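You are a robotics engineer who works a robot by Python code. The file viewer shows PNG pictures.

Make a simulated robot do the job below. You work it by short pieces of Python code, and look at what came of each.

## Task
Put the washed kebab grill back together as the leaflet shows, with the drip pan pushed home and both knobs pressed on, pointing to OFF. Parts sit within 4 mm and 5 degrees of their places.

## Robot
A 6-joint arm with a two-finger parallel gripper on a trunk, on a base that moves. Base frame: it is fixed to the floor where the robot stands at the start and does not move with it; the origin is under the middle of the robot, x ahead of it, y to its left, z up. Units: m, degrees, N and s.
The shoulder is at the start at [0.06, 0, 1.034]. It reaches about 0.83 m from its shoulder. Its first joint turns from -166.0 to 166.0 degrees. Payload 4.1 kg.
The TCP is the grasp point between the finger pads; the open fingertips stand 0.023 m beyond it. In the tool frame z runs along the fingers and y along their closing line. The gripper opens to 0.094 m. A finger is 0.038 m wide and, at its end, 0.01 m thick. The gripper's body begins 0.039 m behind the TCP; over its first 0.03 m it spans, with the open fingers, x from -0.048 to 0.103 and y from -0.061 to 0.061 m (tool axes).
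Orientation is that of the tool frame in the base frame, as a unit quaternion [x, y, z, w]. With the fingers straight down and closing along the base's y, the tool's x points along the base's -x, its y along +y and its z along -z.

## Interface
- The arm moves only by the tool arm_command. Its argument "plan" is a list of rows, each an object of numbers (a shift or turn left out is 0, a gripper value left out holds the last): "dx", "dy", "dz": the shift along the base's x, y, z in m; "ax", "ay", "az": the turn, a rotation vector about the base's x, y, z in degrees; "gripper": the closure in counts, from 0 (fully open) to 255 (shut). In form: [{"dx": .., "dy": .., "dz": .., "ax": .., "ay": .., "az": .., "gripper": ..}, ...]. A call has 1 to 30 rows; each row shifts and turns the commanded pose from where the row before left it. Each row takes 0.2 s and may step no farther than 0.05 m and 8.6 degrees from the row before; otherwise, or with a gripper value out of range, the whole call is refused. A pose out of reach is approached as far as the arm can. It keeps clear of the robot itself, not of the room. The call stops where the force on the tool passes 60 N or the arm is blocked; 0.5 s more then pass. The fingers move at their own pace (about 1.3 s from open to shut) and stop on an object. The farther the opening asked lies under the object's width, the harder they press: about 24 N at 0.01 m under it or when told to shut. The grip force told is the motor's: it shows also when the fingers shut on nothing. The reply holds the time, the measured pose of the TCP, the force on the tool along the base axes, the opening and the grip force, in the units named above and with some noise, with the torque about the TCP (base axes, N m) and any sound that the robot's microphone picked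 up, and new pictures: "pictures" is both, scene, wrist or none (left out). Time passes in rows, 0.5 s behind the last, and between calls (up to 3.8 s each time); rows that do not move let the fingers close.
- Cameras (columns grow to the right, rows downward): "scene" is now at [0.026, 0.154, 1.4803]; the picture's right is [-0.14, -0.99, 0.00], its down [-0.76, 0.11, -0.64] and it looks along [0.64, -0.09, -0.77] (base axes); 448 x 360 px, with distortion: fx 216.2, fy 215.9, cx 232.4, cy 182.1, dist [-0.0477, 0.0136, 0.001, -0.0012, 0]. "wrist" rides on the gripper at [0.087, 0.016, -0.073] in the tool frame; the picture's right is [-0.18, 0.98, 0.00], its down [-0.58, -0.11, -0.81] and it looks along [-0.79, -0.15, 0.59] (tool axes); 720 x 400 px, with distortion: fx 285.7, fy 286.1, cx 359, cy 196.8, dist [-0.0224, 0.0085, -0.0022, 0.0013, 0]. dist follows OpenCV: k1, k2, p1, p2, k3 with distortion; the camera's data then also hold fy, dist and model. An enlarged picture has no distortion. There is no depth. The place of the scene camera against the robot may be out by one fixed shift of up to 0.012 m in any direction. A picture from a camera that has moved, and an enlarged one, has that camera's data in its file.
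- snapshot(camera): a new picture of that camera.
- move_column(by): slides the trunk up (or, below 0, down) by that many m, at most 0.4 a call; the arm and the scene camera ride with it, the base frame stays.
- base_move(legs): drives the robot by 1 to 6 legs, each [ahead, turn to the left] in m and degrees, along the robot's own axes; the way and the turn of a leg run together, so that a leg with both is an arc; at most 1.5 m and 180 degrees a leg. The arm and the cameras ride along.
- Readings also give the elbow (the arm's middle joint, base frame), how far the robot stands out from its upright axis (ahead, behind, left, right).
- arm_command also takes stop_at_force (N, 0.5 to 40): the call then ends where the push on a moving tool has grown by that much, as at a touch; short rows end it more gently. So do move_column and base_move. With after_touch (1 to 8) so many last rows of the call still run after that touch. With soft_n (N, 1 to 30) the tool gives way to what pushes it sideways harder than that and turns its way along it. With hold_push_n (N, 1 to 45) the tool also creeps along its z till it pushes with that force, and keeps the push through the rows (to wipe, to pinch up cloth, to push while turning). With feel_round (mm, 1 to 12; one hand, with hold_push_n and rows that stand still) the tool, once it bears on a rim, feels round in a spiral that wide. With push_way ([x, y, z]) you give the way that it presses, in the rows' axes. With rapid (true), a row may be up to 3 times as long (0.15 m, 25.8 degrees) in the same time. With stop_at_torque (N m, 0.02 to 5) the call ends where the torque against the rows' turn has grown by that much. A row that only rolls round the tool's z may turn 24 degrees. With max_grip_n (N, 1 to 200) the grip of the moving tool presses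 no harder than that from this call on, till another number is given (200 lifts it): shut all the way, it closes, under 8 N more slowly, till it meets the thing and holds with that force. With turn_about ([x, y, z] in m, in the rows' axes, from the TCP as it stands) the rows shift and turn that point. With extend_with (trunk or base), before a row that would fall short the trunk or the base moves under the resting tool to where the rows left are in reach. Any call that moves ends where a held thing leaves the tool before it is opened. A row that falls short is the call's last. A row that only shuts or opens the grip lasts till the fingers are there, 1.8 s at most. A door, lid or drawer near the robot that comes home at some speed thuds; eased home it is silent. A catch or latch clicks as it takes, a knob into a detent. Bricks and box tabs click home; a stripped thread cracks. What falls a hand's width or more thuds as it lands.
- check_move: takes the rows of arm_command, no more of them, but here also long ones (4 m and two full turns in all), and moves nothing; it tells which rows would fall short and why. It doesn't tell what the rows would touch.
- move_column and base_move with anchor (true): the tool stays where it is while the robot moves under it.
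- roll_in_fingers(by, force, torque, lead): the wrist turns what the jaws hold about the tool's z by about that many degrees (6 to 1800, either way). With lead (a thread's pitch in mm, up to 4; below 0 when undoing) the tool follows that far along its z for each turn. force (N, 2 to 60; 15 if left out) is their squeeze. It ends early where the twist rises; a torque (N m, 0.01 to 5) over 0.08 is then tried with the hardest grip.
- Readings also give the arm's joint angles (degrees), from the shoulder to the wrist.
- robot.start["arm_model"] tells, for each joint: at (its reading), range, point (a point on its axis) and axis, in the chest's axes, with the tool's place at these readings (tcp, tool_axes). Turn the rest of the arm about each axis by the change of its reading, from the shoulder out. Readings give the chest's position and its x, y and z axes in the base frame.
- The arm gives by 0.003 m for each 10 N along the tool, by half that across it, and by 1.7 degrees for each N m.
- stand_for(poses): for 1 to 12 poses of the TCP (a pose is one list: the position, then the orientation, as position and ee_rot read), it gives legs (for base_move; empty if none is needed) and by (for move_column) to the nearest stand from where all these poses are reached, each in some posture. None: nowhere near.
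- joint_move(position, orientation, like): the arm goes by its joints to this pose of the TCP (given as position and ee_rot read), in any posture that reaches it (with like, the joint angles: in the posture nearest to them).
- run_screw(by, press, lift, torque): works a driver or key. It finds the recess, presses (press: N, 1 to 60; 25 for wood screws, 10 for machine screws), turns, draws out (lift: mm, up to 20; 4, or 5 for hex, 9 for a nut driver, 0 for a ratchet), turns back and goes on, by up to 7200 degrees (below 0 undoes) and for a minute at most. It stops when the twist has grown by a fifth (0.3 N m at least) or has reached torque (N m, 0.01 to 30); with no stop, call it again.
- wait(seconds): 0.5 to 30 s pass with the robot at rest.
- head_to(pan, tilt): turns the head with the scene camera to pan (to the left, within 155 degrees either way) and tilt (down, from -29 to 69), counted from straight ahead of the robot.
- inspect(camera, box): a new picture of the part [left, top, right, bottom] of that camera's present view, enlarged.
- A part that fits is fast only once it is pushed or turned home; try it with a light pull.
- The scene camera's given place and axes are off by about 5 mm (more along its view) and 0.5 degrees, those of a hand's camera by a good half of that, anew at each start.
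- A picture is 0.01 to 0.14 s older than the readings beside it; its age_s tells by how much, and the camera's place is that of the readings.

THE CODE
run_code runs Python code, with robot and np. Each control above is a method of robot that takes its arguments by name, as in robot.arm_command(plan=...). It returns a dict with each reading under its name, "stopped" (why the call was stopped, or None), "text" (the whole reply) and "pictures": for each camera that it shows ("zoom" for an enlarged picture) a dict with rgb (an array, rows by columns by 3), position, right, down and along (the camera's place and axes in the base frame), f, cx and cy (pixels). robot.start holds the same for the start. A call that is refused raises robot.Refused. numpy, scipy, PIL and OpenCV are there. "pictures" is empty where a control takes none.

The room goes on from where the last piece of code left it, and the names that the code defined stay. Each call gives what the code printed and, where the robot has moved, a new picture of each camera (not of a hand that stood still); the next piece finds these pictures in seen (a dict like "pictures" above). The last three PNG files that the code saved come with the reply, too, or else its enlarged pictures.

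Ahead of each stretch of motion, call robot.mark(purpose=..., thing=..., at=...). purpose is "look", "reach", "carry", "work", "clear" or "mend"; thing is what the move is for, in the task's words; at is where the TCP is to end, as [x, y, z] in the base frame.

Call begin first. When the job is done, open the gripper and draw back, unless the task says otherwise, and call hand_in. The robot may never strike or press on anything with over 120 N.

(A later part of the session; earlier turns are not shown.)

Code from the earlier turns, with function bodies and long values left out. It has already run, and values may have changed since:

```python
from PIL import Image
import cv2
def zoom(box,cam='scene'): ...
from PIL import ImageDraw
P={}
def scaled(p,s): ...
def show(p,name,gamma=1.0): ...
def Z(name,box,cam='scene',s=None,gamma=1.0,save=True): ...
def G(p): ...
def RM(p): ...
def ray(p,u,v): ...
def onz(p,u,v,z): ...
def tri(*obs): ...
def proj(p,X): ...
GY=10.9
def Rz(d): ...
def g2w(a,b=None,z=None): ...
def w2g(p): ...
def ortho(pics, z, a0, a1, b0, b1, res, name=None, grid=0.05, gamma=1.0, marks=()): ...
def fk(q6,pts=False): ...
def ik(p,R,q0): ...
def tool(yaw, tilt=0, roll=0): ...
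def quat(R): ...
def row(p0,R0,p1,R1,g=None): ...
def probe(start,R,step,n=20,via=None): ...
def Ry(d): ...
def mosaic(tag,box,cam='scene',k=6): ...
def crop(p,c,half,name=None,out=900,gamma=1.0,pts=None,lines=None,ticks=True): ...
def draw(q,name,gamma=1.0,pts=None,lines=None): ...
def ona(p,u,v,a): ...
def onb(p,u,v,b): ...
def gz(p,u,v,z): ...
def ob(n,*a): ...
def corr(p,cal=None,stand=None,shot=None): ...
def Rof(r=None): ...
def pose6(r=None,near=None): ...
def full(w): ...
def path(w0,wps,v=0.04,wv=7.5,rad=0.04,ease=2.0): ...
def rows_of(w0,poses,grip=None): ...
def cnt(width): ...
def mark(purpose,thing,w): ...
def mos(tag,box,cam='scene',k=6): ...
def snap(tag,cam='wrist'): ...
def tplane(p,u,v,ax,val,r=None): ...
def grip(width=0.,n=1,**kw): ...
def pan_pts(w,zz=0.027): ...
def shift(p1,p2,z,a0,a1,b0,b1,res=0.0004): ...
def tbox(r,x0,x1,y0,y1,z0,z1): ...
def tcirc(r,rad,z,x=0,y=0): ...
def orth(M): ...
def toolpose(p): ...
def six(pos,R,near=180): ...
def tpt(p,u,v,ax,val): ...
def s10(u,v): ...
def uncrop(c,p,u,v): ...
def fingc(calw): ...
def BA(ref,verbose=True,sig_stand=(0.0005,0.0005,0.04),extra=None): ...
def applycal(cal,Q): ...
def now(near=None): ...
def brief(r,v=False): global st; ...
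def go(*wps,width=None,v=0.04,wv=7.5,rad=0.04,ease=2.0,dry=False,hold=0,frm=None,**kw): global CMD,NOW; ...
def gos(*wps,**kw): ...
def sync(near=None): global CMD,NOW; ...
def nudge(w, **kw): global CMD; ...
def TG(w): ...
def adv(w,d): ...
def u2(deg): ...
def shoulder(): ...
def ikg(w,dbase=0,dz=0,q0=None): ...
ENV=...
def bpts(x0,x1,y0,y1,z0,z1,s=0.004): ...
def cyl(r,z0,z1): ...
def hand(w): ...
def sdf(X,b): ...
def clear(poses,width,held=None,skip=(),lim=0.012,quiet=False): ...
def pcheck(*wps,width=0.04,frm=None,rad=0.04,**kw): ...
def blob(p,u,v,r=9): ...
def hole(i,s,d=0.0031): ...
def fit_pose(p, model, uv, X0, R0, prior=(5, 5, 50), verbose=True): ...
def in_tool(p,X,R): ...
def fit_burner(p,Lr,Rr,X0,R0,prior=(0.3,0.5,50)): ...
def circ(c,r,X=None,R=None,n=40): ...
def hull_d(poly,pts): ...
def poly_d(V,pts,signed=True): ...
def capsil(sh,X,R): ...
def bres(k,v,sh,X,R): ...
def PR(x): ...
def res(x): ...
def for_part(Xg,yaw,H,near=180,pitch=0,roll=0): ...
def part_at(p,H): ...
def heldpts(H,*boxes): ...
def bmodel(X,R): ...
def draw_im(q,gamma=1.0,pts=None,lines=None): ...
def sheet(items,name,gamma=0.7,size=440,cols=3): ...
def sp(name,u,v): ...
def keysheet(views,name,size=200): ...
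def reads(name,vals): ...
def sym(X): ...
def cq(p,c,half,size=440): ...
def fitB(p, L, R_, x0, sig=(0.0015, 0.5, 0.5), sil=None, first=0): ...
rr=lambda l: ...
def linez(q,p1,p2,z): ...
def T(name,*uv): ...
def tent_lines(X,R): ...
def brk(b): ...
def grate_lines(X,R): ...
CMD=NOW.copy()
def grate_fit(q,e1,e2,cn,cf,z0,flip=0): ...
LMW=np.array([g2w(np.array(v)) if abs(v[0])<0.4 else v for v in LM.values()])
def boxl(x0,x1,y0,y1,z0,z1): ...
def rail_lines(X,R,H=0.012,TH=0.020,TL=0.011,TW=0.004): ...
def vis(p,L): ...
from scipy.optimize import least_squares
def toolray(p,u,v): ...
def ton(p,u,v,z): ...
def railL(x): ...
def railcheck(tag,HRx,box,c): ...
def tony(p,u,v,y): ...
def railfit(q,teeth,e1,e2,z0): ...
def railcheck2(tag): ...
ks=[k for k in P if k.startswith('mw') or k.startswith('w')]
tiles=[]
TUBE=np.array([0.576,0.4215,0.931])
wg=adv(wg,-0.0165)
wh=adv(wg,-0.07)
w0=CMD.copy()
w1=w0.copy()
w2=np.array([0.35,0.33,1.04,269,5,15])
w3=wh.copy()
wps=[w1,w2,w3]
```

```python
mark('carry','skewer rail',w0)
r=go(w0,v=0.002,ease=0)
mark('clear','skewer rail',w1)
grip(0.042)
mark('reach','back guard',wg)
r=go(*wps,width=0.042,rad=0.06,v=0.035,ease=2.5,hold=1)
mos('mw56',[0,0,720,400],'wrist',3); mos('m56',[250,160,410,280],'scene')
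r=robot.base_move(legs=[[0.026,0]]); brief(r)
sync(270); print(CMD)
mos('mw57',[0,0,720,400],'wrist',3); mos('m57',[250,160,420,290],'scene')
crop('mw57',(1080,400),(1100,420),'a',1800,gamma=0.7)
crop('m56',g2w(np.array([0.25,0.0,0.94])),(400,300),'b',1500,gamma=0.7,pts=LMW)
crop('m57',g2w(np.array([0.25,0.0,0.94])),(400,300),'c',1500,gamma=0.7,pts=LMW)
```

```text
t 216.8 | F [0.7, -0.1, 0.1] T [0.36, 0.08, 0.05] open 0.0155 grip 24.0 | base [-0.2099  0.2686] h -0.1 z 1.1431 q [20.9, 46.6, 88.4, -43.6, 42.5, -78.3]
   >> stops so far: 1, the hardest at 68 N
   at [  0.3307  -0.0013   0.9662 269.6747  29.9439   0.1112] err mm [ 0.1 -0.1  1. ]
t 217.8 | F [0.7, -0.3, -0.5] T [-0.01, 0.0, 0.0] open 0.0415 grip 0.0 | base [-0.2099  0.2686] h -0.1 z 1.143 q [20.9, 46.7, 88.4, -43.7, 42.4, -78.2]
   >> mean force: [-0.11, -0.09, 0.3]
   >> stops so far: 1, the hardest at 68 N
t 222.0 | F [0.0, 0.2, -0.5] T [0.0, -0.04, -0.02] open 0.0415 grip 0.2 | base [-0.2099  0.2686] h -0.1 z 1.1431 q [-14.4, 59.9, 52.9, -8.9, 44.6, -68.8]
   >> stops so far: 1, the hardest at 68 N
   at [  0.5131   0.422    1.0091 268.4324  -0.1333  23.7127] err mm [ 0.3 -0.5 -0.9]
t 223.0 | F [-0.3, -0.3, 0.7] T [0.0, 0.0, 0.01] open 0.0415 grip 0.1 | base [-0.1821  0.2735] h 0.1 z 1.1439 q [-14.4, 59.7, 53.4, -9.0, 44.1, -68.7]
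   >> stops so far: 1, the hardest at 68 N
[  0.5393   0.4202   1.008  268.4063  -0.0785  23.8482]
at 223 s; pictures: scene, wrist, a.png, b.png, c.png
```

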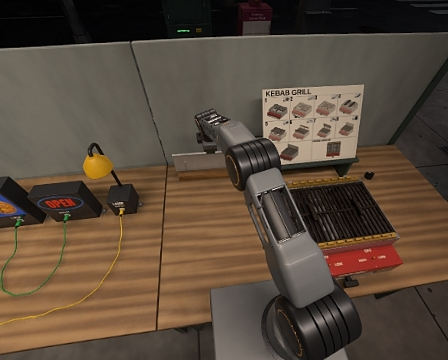

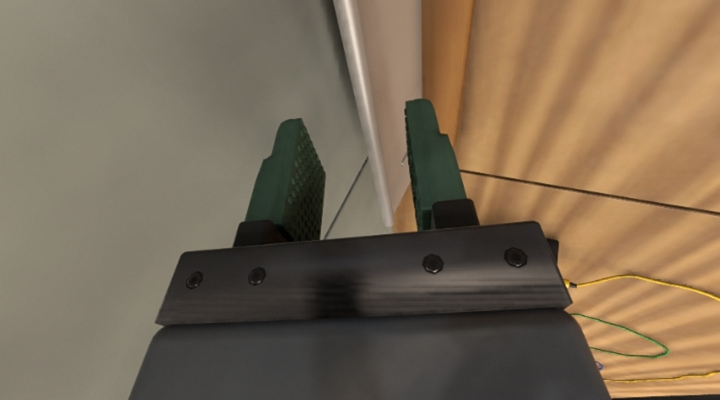

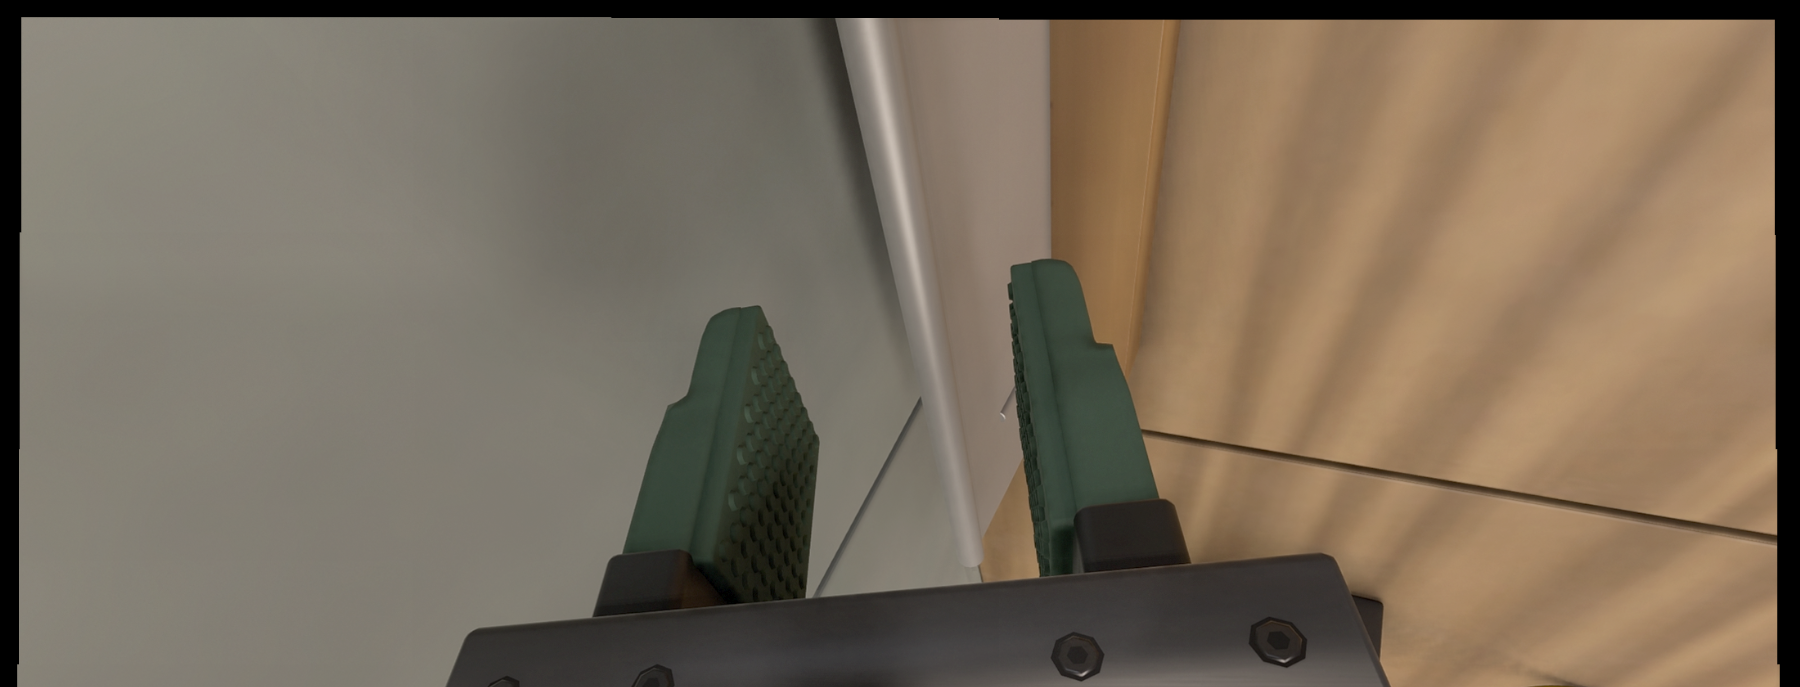

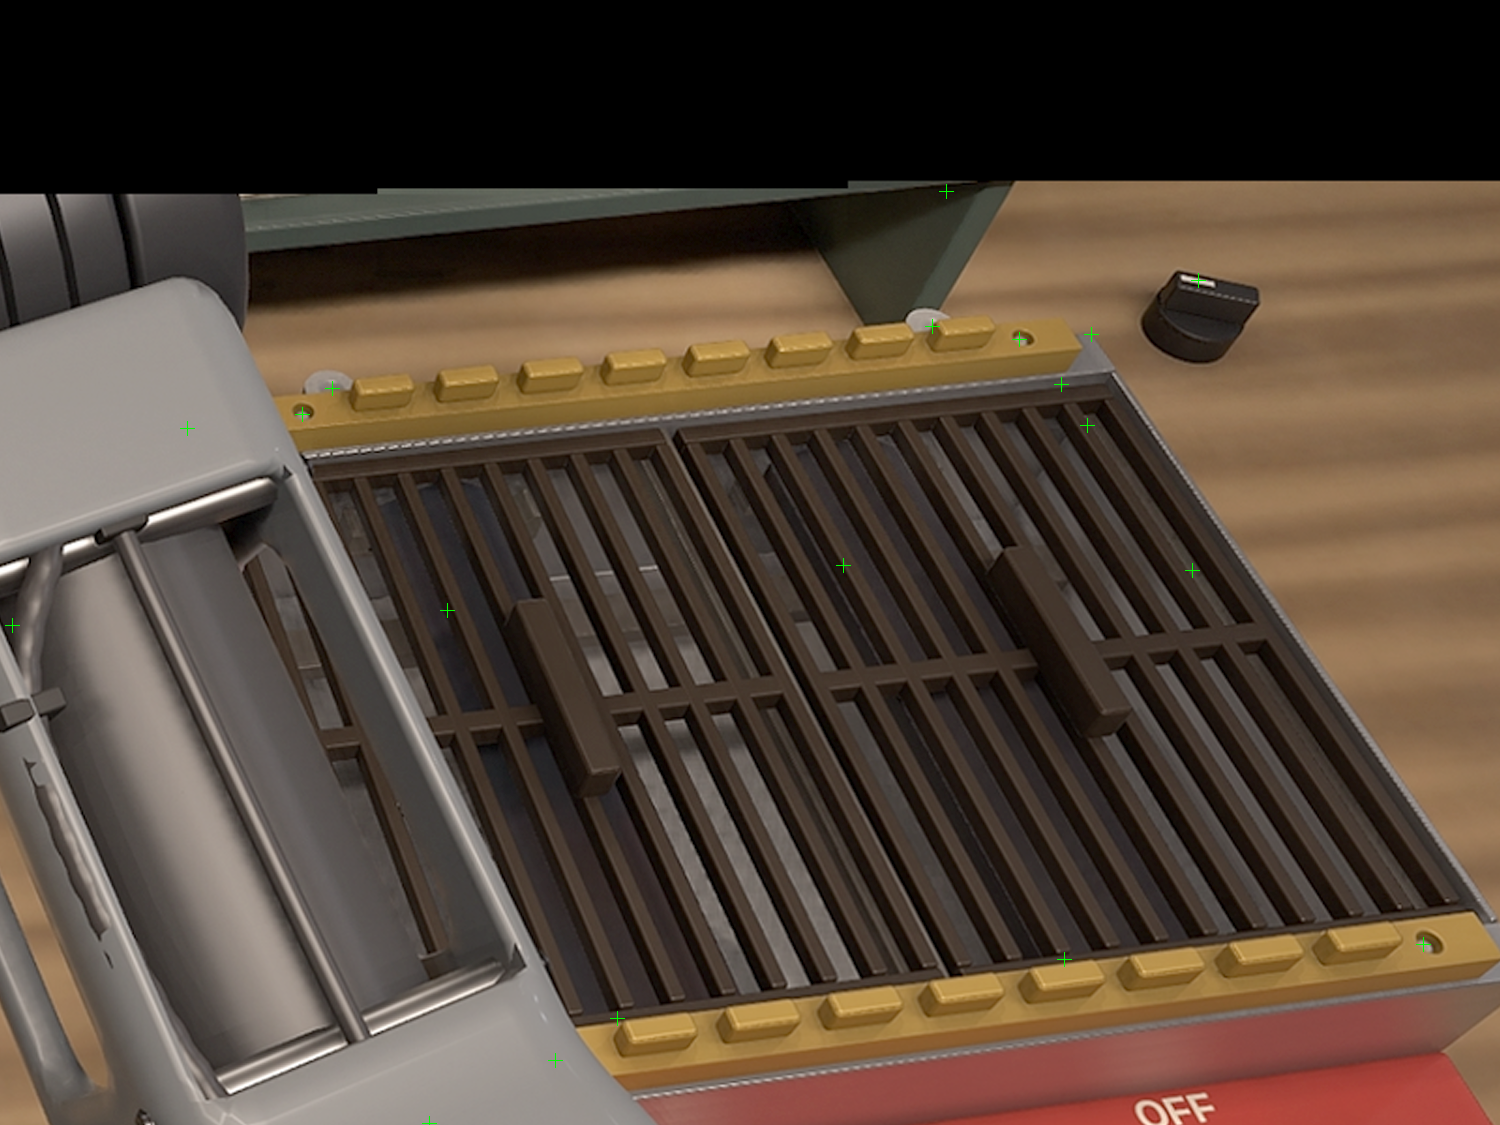

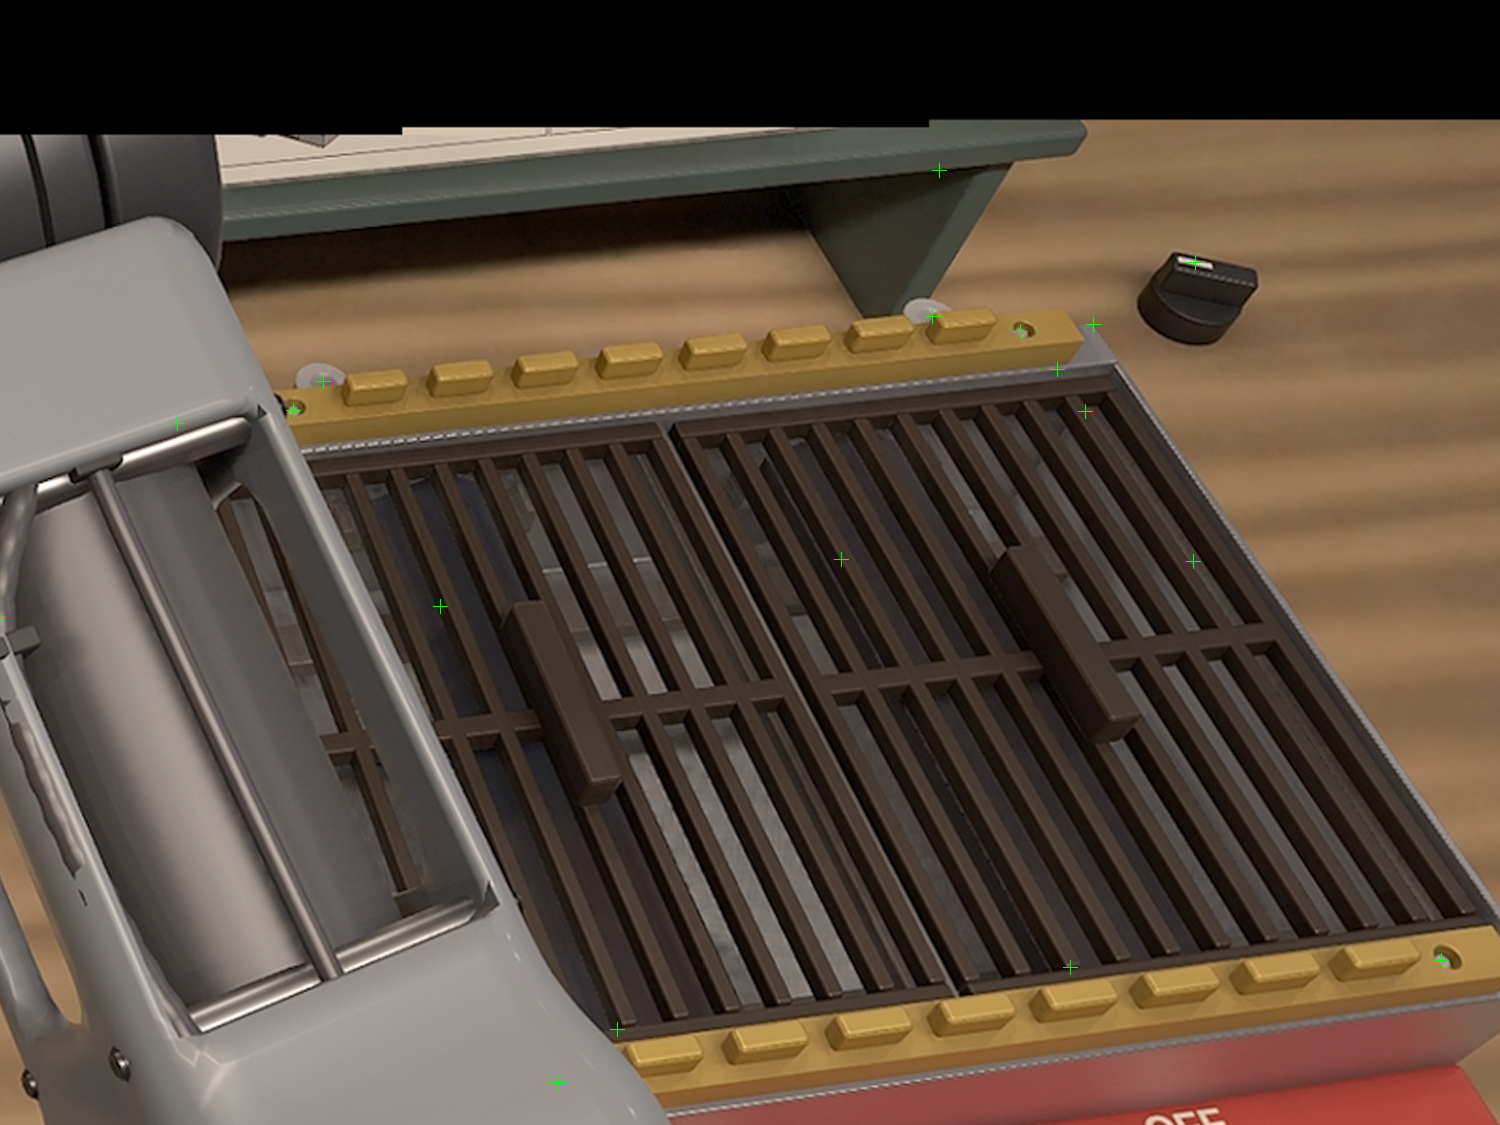

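```python
ENV['block']=(-0.42,-0.005,0.168,0.46,0.88,0.985)
crop('mw57',(1130,350),(230,350),'a',900,gamma=1.0)
crop('mw56',(1030,350),(230,350),'b',900,gamma=1.0)
mos('m58',[165,135,262,182],'scene')
crop('m58',g2w(np.array([0.57,0.42,0.885])),(260,120),'c',1800,gamma=0.8)
```

```text
at 223 s; pictures: a.png, b.png, c.png
```

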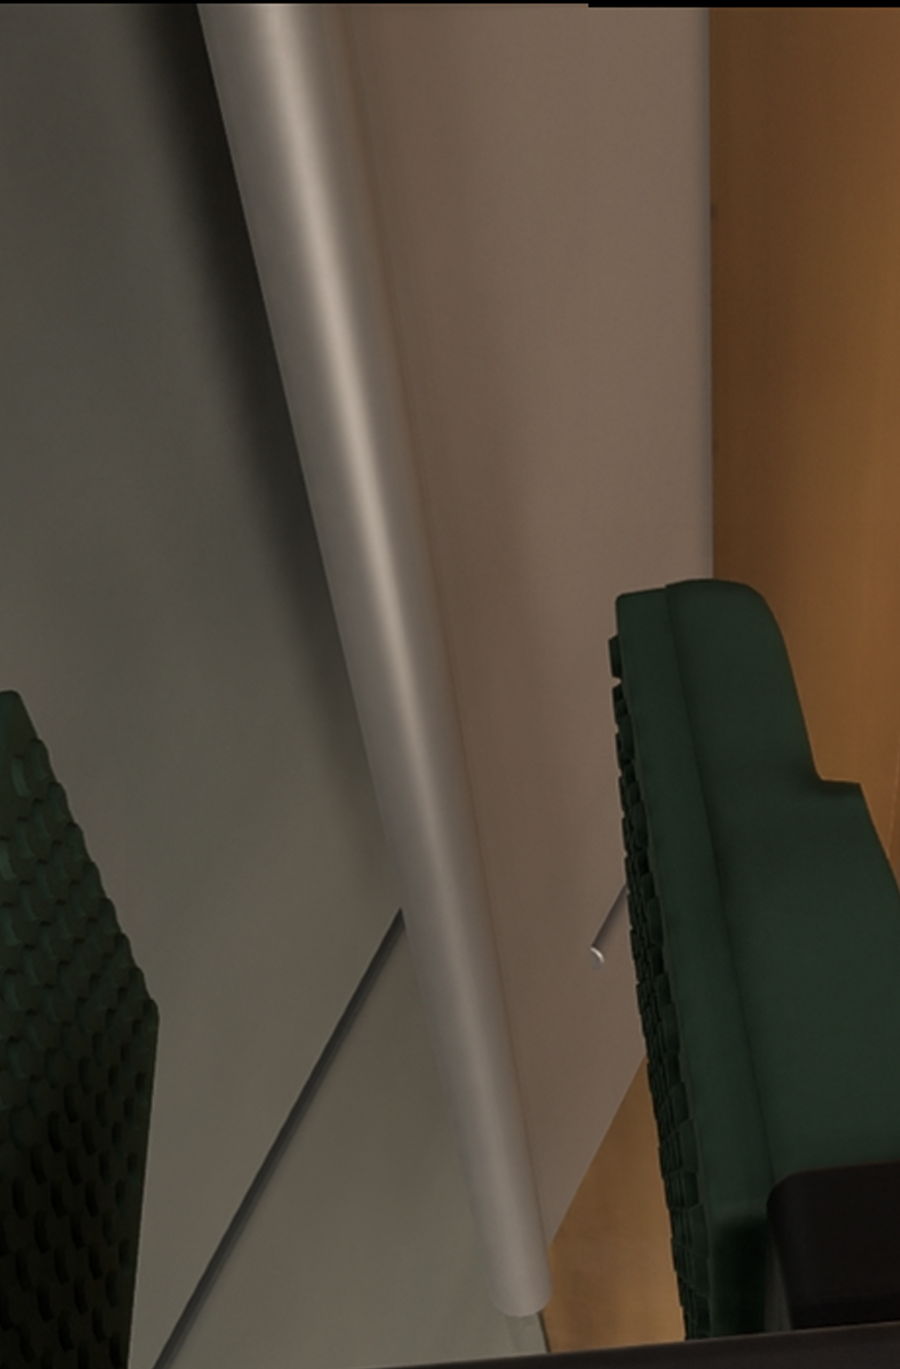

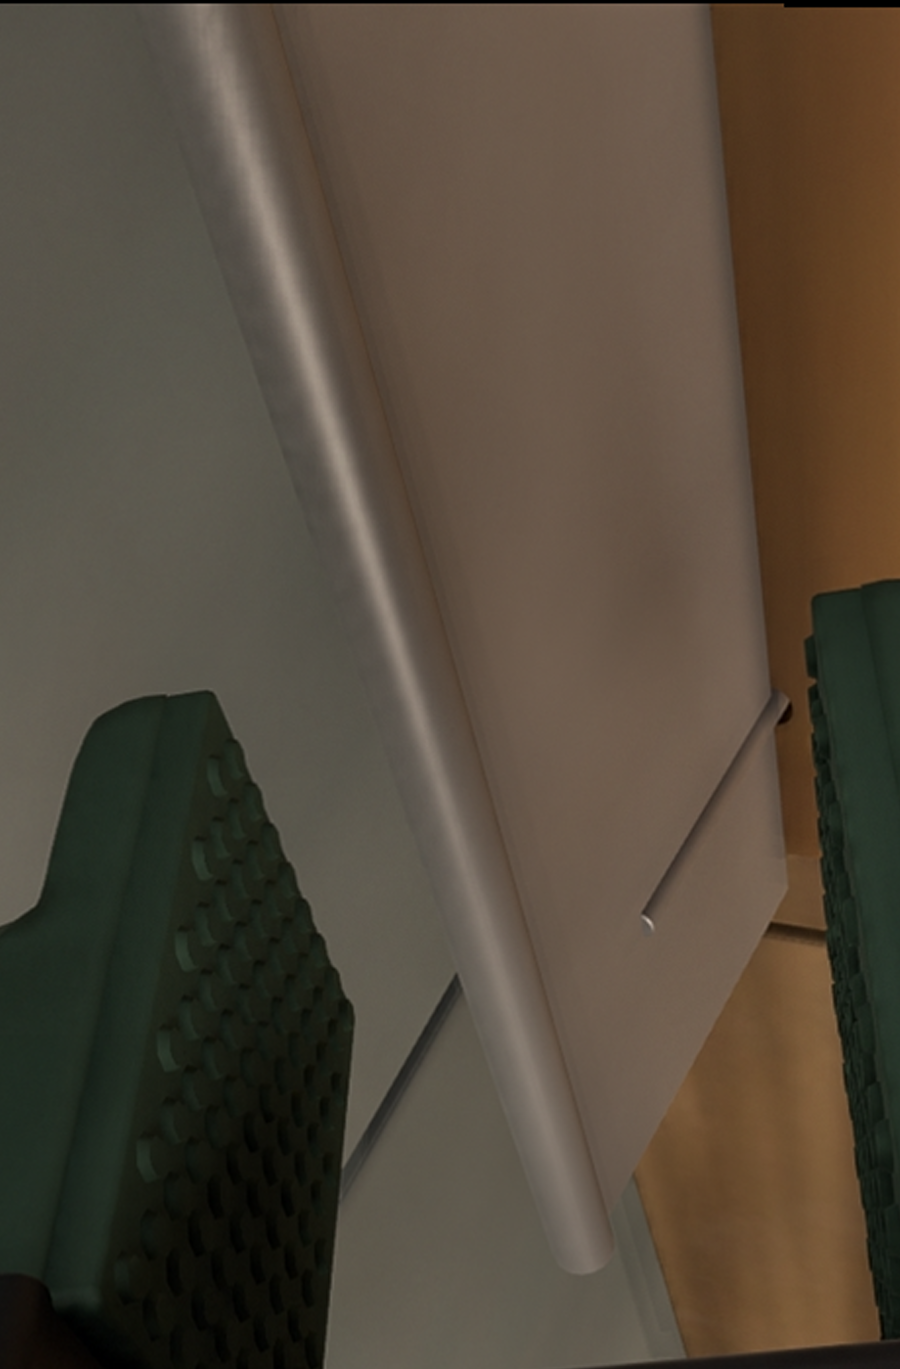

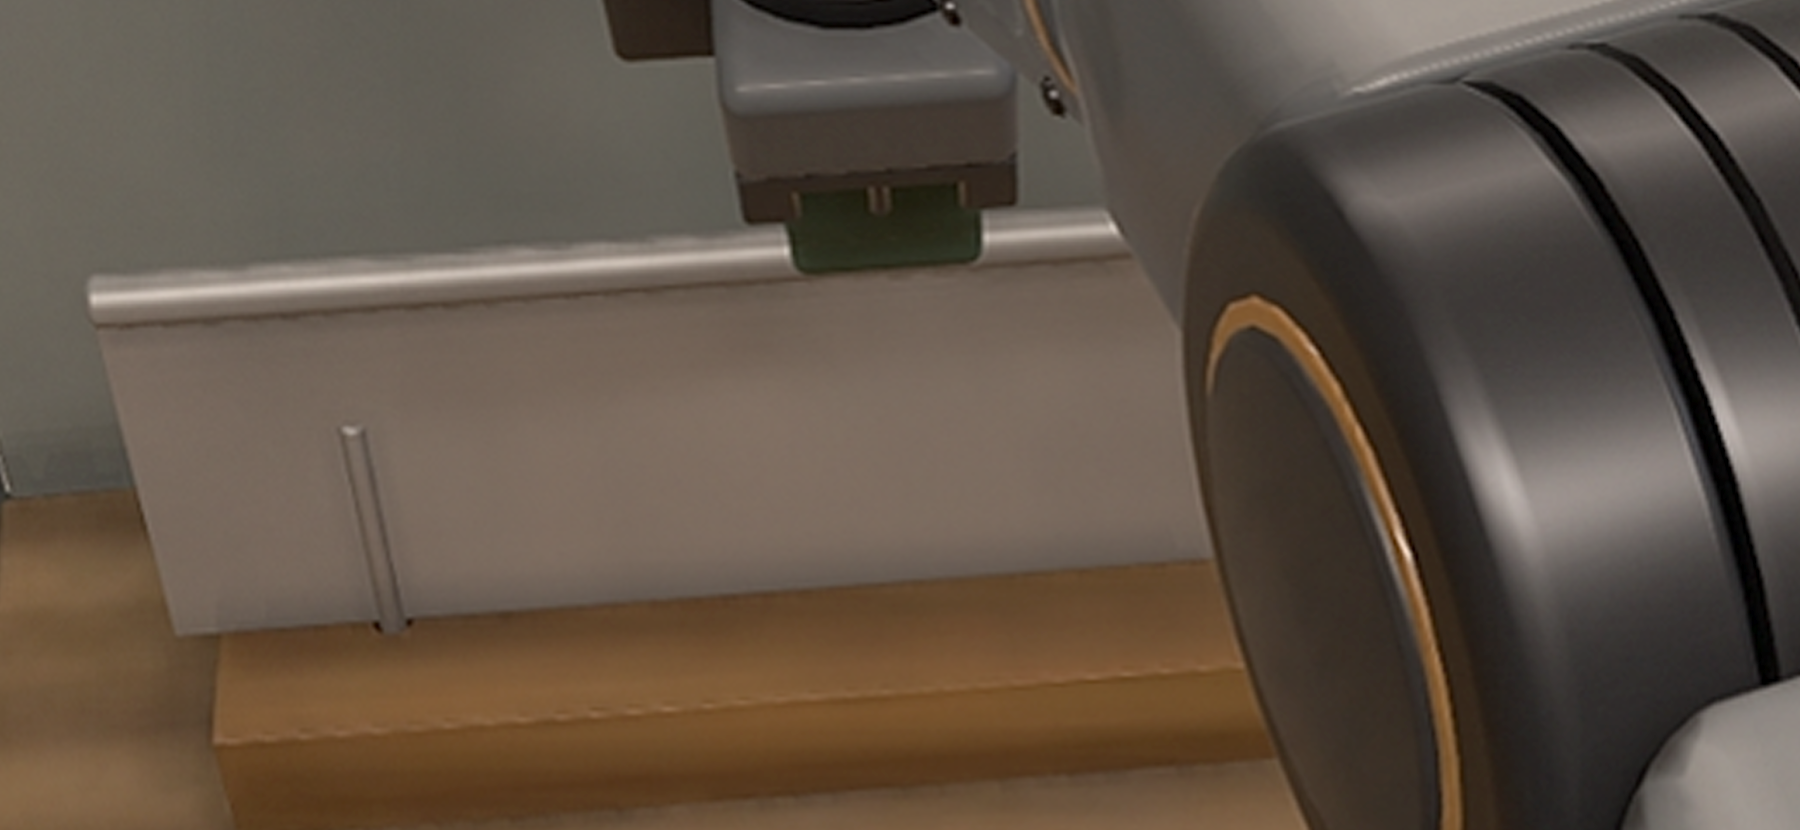

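```python
for n,obs in dict(end=[('a',522,1297),('b',583,1252),('c',93,300)],rodtop=[('a',593,959),('b',645,923),('c',352,430)],corner=[('b',788,888),('c',176,635)],rodbot=[('b',779,703),('c',393,625)]).items():
    X,e=tri(*obs); print(n,w2g(X),(e*1000).round(1),(w2g(tri(*obs[:2])[0]) if len(obs)==3 else ''))
def linedist(obs,Pt,D):
    o,d=ray(*obs); n=np.cross(d,D); n/=np.linalg.norm(n); return (Pt-o)@n
E=[('a',197,3,1),('a',494,1295,1),('a',347,3,-1),('a',550,1290,-1),('b',132,3,1),('b',554,1252,1),('b',272,3,-1),('b',613,1248,-1)]
def tubefit(E,r=None,x0=(0.576,0.931,88.3)):
    def res(x):
        Pt=g2w(np.array([x[0],0.4215,x[1]])); D=Rz(GY)@u2(x[2]); rr=x[3] if r is None else r
        return [1000*(abs(0)+linedist(e[:3],Pt,D)-e[3]*rr*sg) for e in E]+[0.001*(x[3]-0.005)]
    best=None
    for sg in (1,-1):
        s=least_squares(res,list(x0)+[0.005],x_scale=[.001,.001,.1,.001])
        if (best is None or s.cost<best.cost) and s.x[3]>0: best=s
    print(best.x,best.fun.round(2)); return best.x
tubefit(E); tubefit(E,0.005); tubefit(E[:4],0.005); tubefit(E[4:],0.005)
print('plate bottom',linez('a',(709,10),(713,575),0.8295),linez('b',(710,10),(788,888),0.8295))
```

```text
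end [0.5785 0.59   0.9341] [0.3 0.3 0.1] [0.5764 0.5847 0.9369]
rodtop [0.5735 0.5415 0.8937] [0.2 0.3 0.4] [0.574  0.5423 0.8933]
corner [0.5721 0.5913 0.8352] [0.4 0.4] 
rodbot [0.5693 0.5417 0.8343] [0.4 0.4] 
[ 0.5713  0.936  88.0328  0.0055] [-0.5   0.6   0.26 -0.4  -0.16  0.06  0.39 -0.25  0.  ]
[ 0.5697  0.9383 88.0367  0.005 ] [-1.02  0.04  0.43 -0.23 -0.33 -0.12  0.94  0.3   0.  ]
[ 0.427   1.1879 88.0985  0.005 ] [ 0.38 -0.45 -0.37  0.43  0.  ]
[ 0.379   1.1879 87.9539  0.005 ] [ 0.19 -0.21 -0.18  0.19  0.  ]
plate bottom (array([0.5683, 0.4255, 0.8295]), array([0.5711, 0.512 , 0.8295]), -1.87) (array([0.5691, 0.4263, 0.8295]), array([0.5751, 0.598 , 0.8295]), -1.99)
at 223 s; pictures: none, as the robot has not moved
```

```python
TUBE=np.array([0.5727,0.4205,0.934])
wg=adv(np.r_[TUBE,268.05,0,24],-0.0175); print(wg,ikg(wg))
if go(wg,dry=True):
    mark('reach','back guard',wg)
    r=go(wg,width=0.042,v=0.015,ease=1.5,hold=2)
    mos('mw59',[0,0,720,400],'wrist',3); mos('m59',[165,135,262,182],'scene')
    P['a57']=P['a'];P['b56']=P['b'];P['c58']=P['c']
    crop('mw59',(1130,350),(300,350),'a',1100,gamma=0.9)
    crop('m59',g2w(np.array([0.57,0.42,0.885])),(260,120),'c',1800,gamma=0.8)
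```

```text
[  0.5656   0.4207   0.95   268.05     0.      24.    ] (array([-13.9838,  73.1343,  38.0139,  -8.9449,  45.9959, -69.1091]), np.float64(1.8635682361119928e-10))
4 rows; every row is in reach
t 224.7 | F [-0.2, -0.5, 0.2] T [0.03, 0.01, -0.01] open 0.0415 grip 0.1 | base [-0.1822  0.2735] h 0.2 z 1.145 q [-13.9, 73.1, 37.8, -8.7, 46.3, -69.2]
   >> mean force: [0.27, -0.4, -0.29]
   >> stops so far: 1, the hardest at 68 N
   at [  0.5642   0.4232   0.9507 267.8729  -0.0969  23.8688] err mm [-1.4  2.4  0.7]
at 225 s; pictures: scene, wrist, a.png, c.png
```

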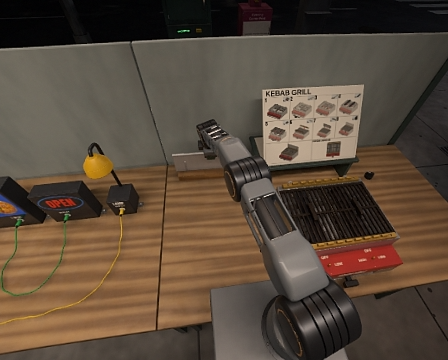

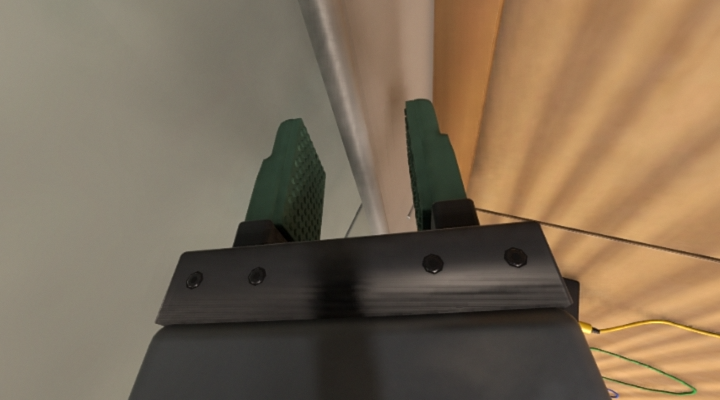

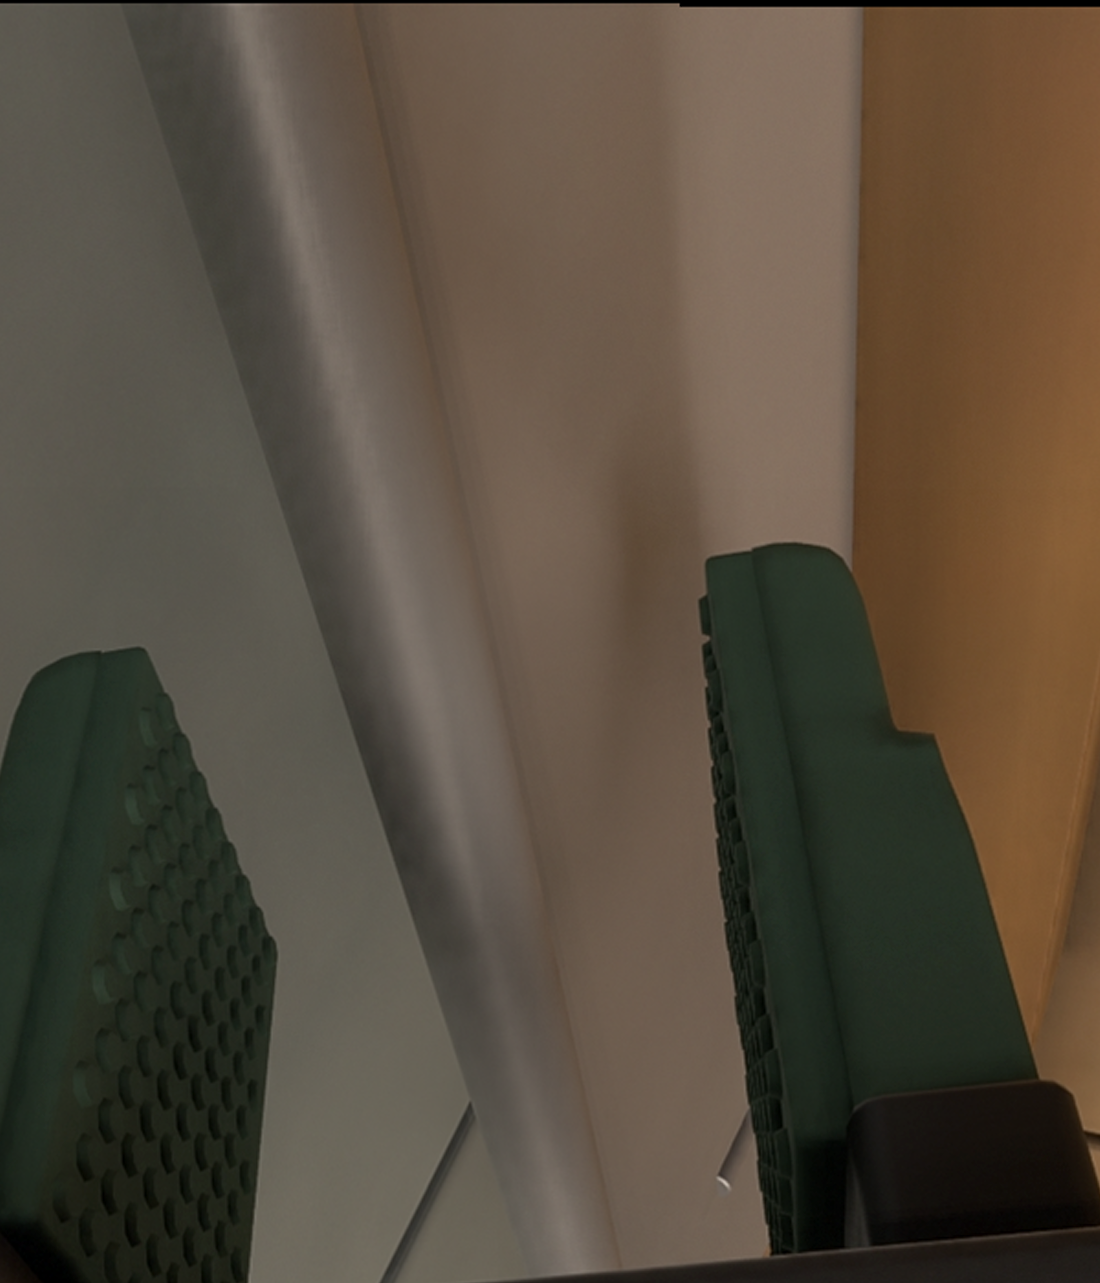

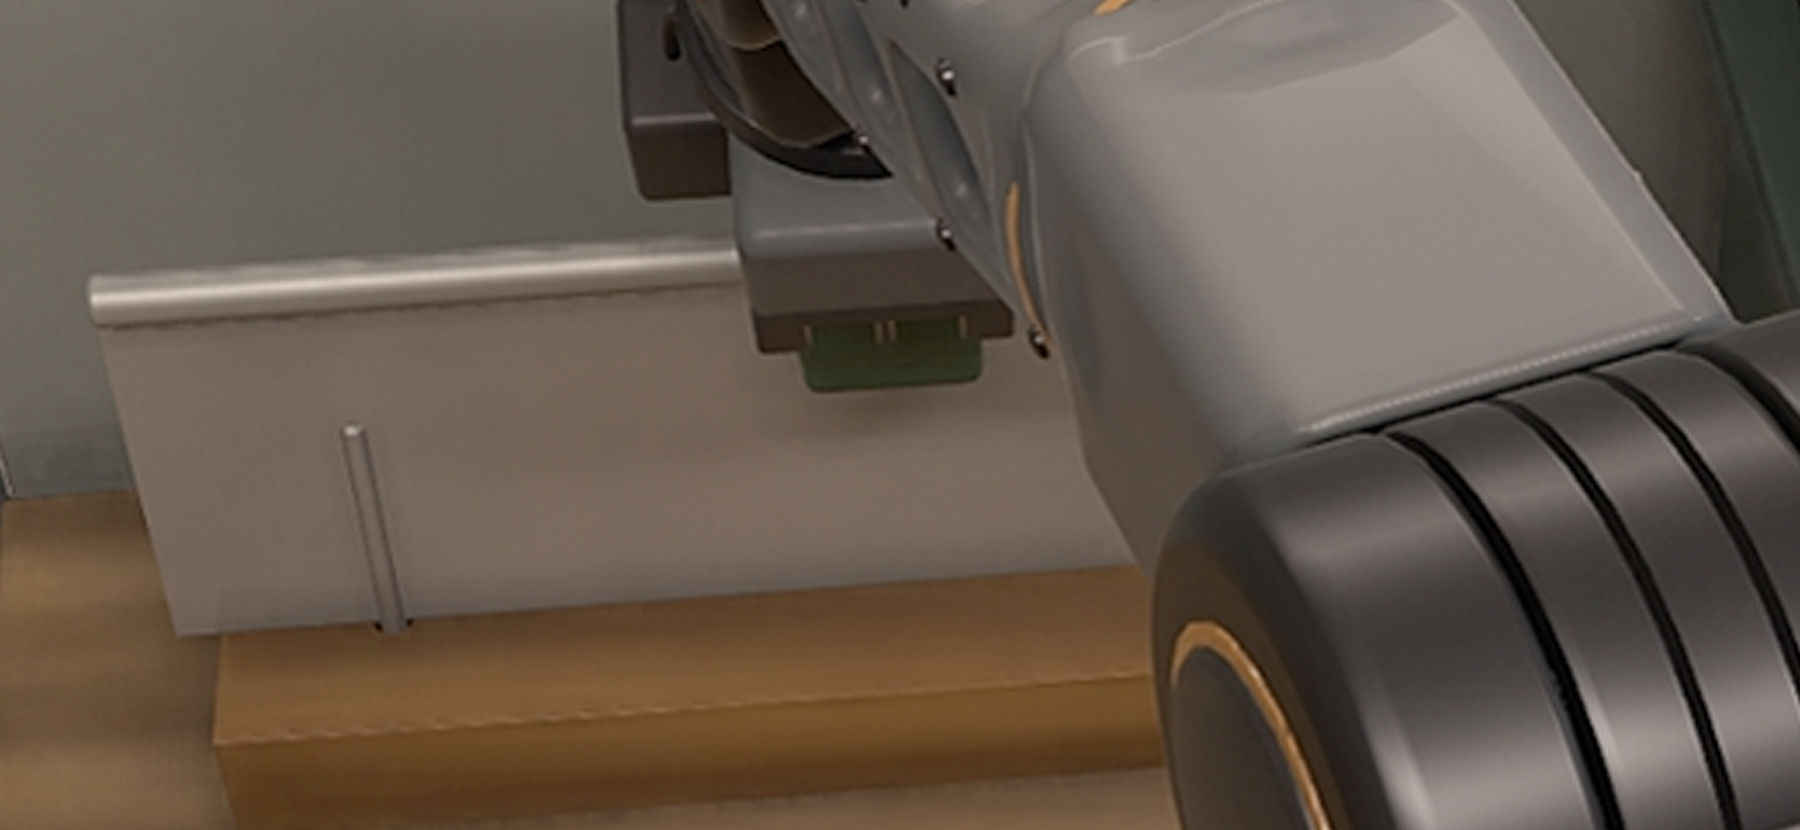

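```python
E=[('a57',197,3,1),('a57',494,1295,1),('a57',347,3,-1),('a57',550,1290,-1),('b56',132,3,1),('b56',554,1252,1),('b56',272,3,-1),('b56',613,1248,-1)]
E2=[('a',120,3,1),('a',530,1272,1),('a',356,3,-1),('a',622,1268,-1)]
xf=tubefit(E+E2); xf2=tubefit(E[:4]+E2); xf3=tubefit(E+E2,0.006)
t,Rt=toolpose('mw59')
for q in (xf,xf2,xf3): print(((g2w(np.array([q[0],0.4215,q[1]]))-t)@Rt*1000).round(1))
X,e=tri(('a57',593,959),('b56',645,923),('a',721,1186)); print(w2g(X),e*1000,((X-t)@Rt*1000).round(1))
X,e=tri(('a57',593,959),('b56',645,923),('a',721,1186),('c',352,430)); print(w2g(X),e*1000,((X-t)@Rt*1000).round(1))
# finger tip seen from the scene camera
ft=np.array([[-.019,.031,.0235],[.019,.031,.0235]])@Rt.T+t; print(proj('c',ft))
```

```text
[ 0.5713  0.9357 88.0025  0.0055] [-0.63  0.56  0.12 -0.45 -0.32 -0.01  0.22 -0.34 -0.04  0.43  0.37  0.08  0.  ]
[ 0.573   0.9329 88.0708  0.0056] [-0.47  0.54  0.27 -0.53 -0.21  0.14  0.35 -0.09  0.  ]
[ 0.5738  0.9319 88.0081  0.005 ] [ 0.06  1.27  0.09 -0.51 -0.22  0.08 -0.43 -1.01  0.17  0.64  0.09 -0.23  0.  ]
[ 1.4 -0.5 16.6]
[ 1.4 -0.9 19.9]
[ 1.3 -1.2 21.1]
[0.5737 0.5417 0.8938] [0.126  0.1047 0.0293] [-118.7   18.4   54.2]
[0.5736 0.5416 0.8937] [0.1418 0.2334 0.1965 0.5062] [-118.6   18.6   54.3]
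[[793.422  397.5831]
 [968.4487 385.8135]]
at 225 s; pictures: none, as the robot has not moved
```

```python
w=adv(CMD,0.0022); w[0]+=0.0005
r=go(w,v=0.003,ease=0,stop_at_force=4)
grip(0.0,n=3)
mos('mw60',[0,0,720,400],'wrist',3); mos('m60',[165,135,262,182],'scene')
crop('mw60',(1130,350),(300,350),'a',1100,gamma=0.9)
crop('m60',g2w(np.array([0.57,0.42,0.885])),(260,120),'c',1800,gamma=0.8)
print(now(268))
```

```text
t 225.3 | F [0.1, 0.2, -0.8] T [0.0, 0.0, -0.05] open 0.0415 grip 0.0 | base [-0.1822  0.2735] h 0.2 z 1.145 q [-13.9, 74.1, 36.4, -8.6, 46.7, -69.2]
   >> stops so far: 1, the hardest at 68 N
   at [  0.566    0.4221   0.9473 267.849   -0.1562  23.9231] err mm [-1.   1.3 -0.7]
t 226.6 | F [0.1, 0.0, 0.9] T [0.02, -0.02, 0.12] open 0.0116 grip 24.6 | base [-0.1822  0.2735] h 0.2 z 1.145 q [-13.9, 74.1, 36.3, -8.7, 46.8, -69.3]
   >> mean force: [-0.11, -0.14, 0.22]
   >> stops so far: 1, the hardest at 68 N
[  0.5661   0.4221   0.9473 267.9628  -0.0818  23.9423]
at 227 s; pictures: scene, wrist, a.png, c.png
```

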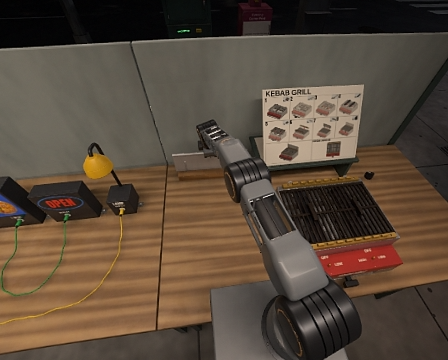

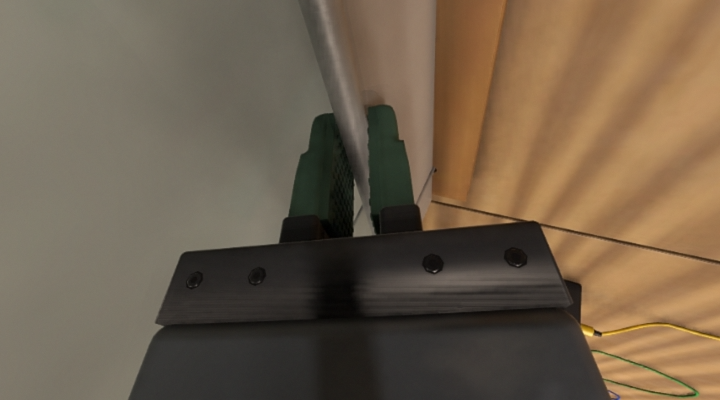

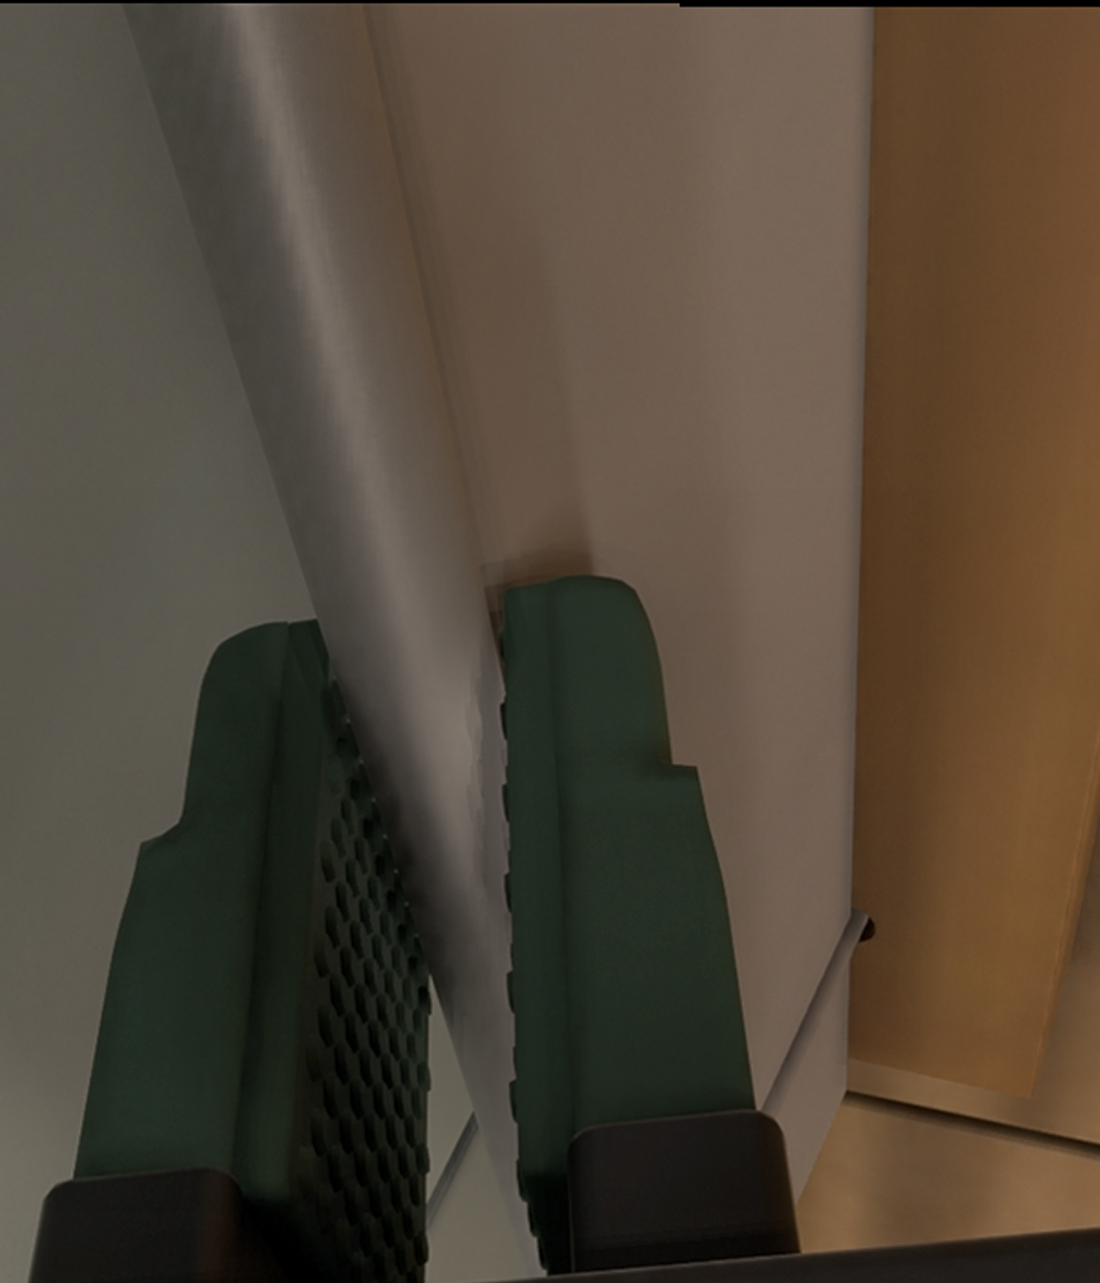

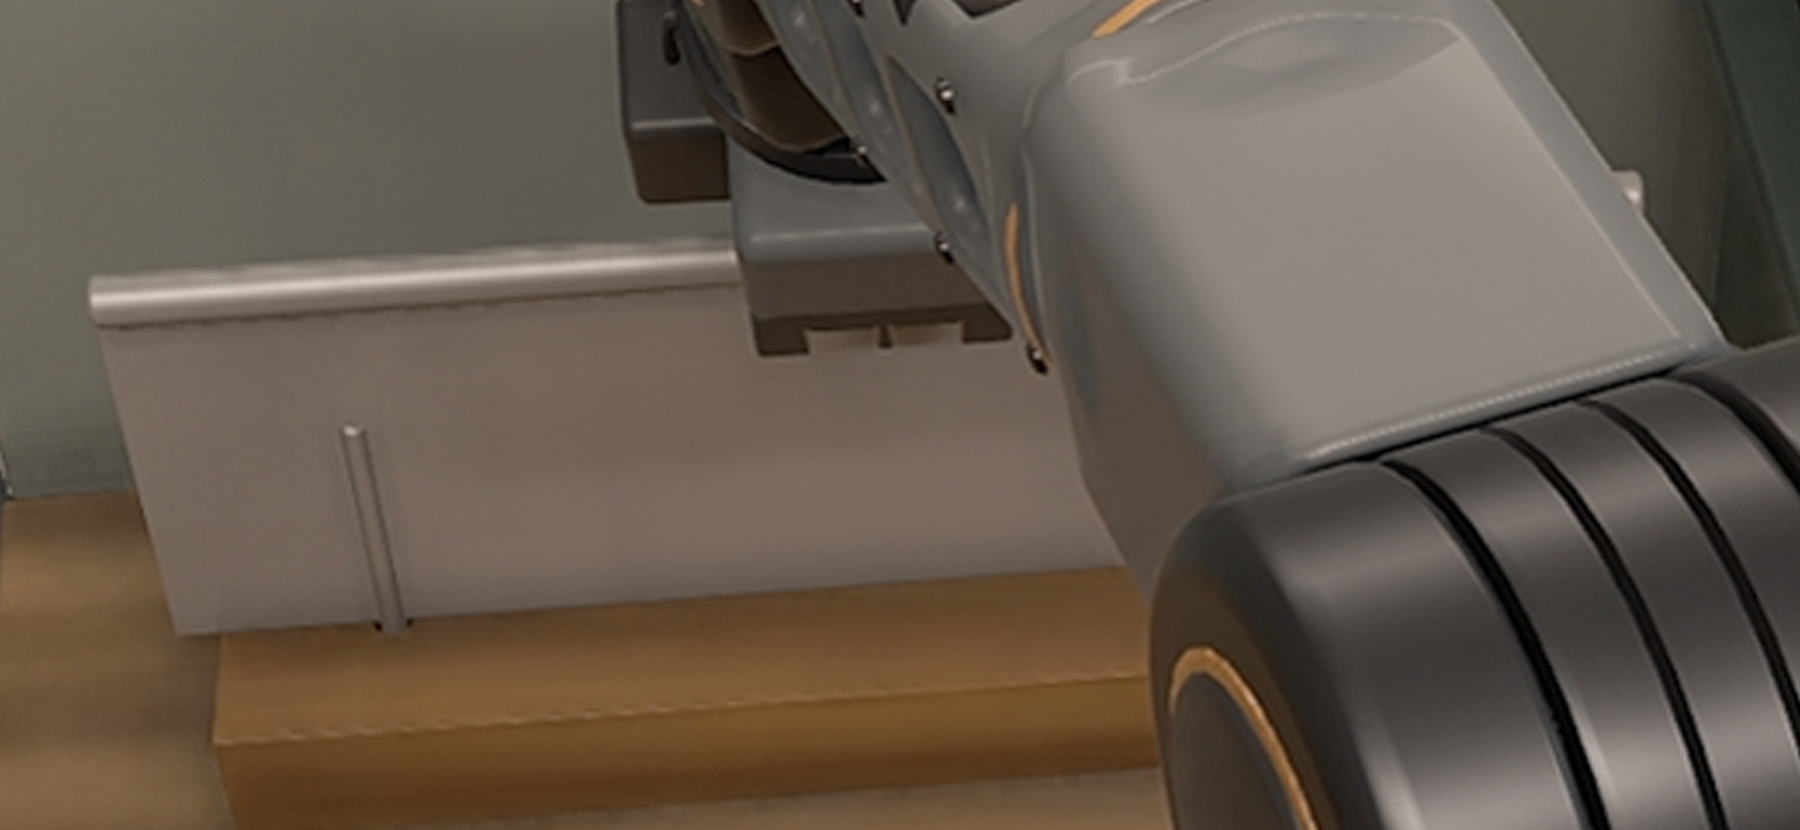

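```python
sync(268)
wS=np.array([0.346,-0.003,1.05,270,0,20])
mark('carry','back guard',wS)
w=CMD.copy(); w[2]+=0.047; w[0]+=0.0022
r=go(w,v=0.005,ease=0,stop_at_force=14,hold=2)
mos('mw61',[0,0,720,400],'wrist',3); mos('m61',[165,125,262,182],'scene')
crop('mw61',(1180,420),(250,280),'a',1100,gamma=0.9)
crop('m61',g2w(np.array([0.57,0.42,0.905])),(260,140),'c',1800,gamma=0.8)
```

```text
t 229.2 | F [-0.6, 0.2, -5.2] T [0.0, 0.0, 0.0] open 0.0116 grip 24.1 | base [-0.1822  0.2735] h 0.2 z 1.145 q [-13.8, 70.4, 35.4, -8.0, 51.5, -70.3]
   >> mean force: [-0.06, -0.16, -4.55]
   >> stops so far: 1, the hardest at 68 N
   at [  0.5693   0.4205   0.9957 267.8465  -0.2451  23.8458] err mm [ 1.  -1.6  1.4]
at 229 s; pictures: scene, wrist, a.png, c.png
```

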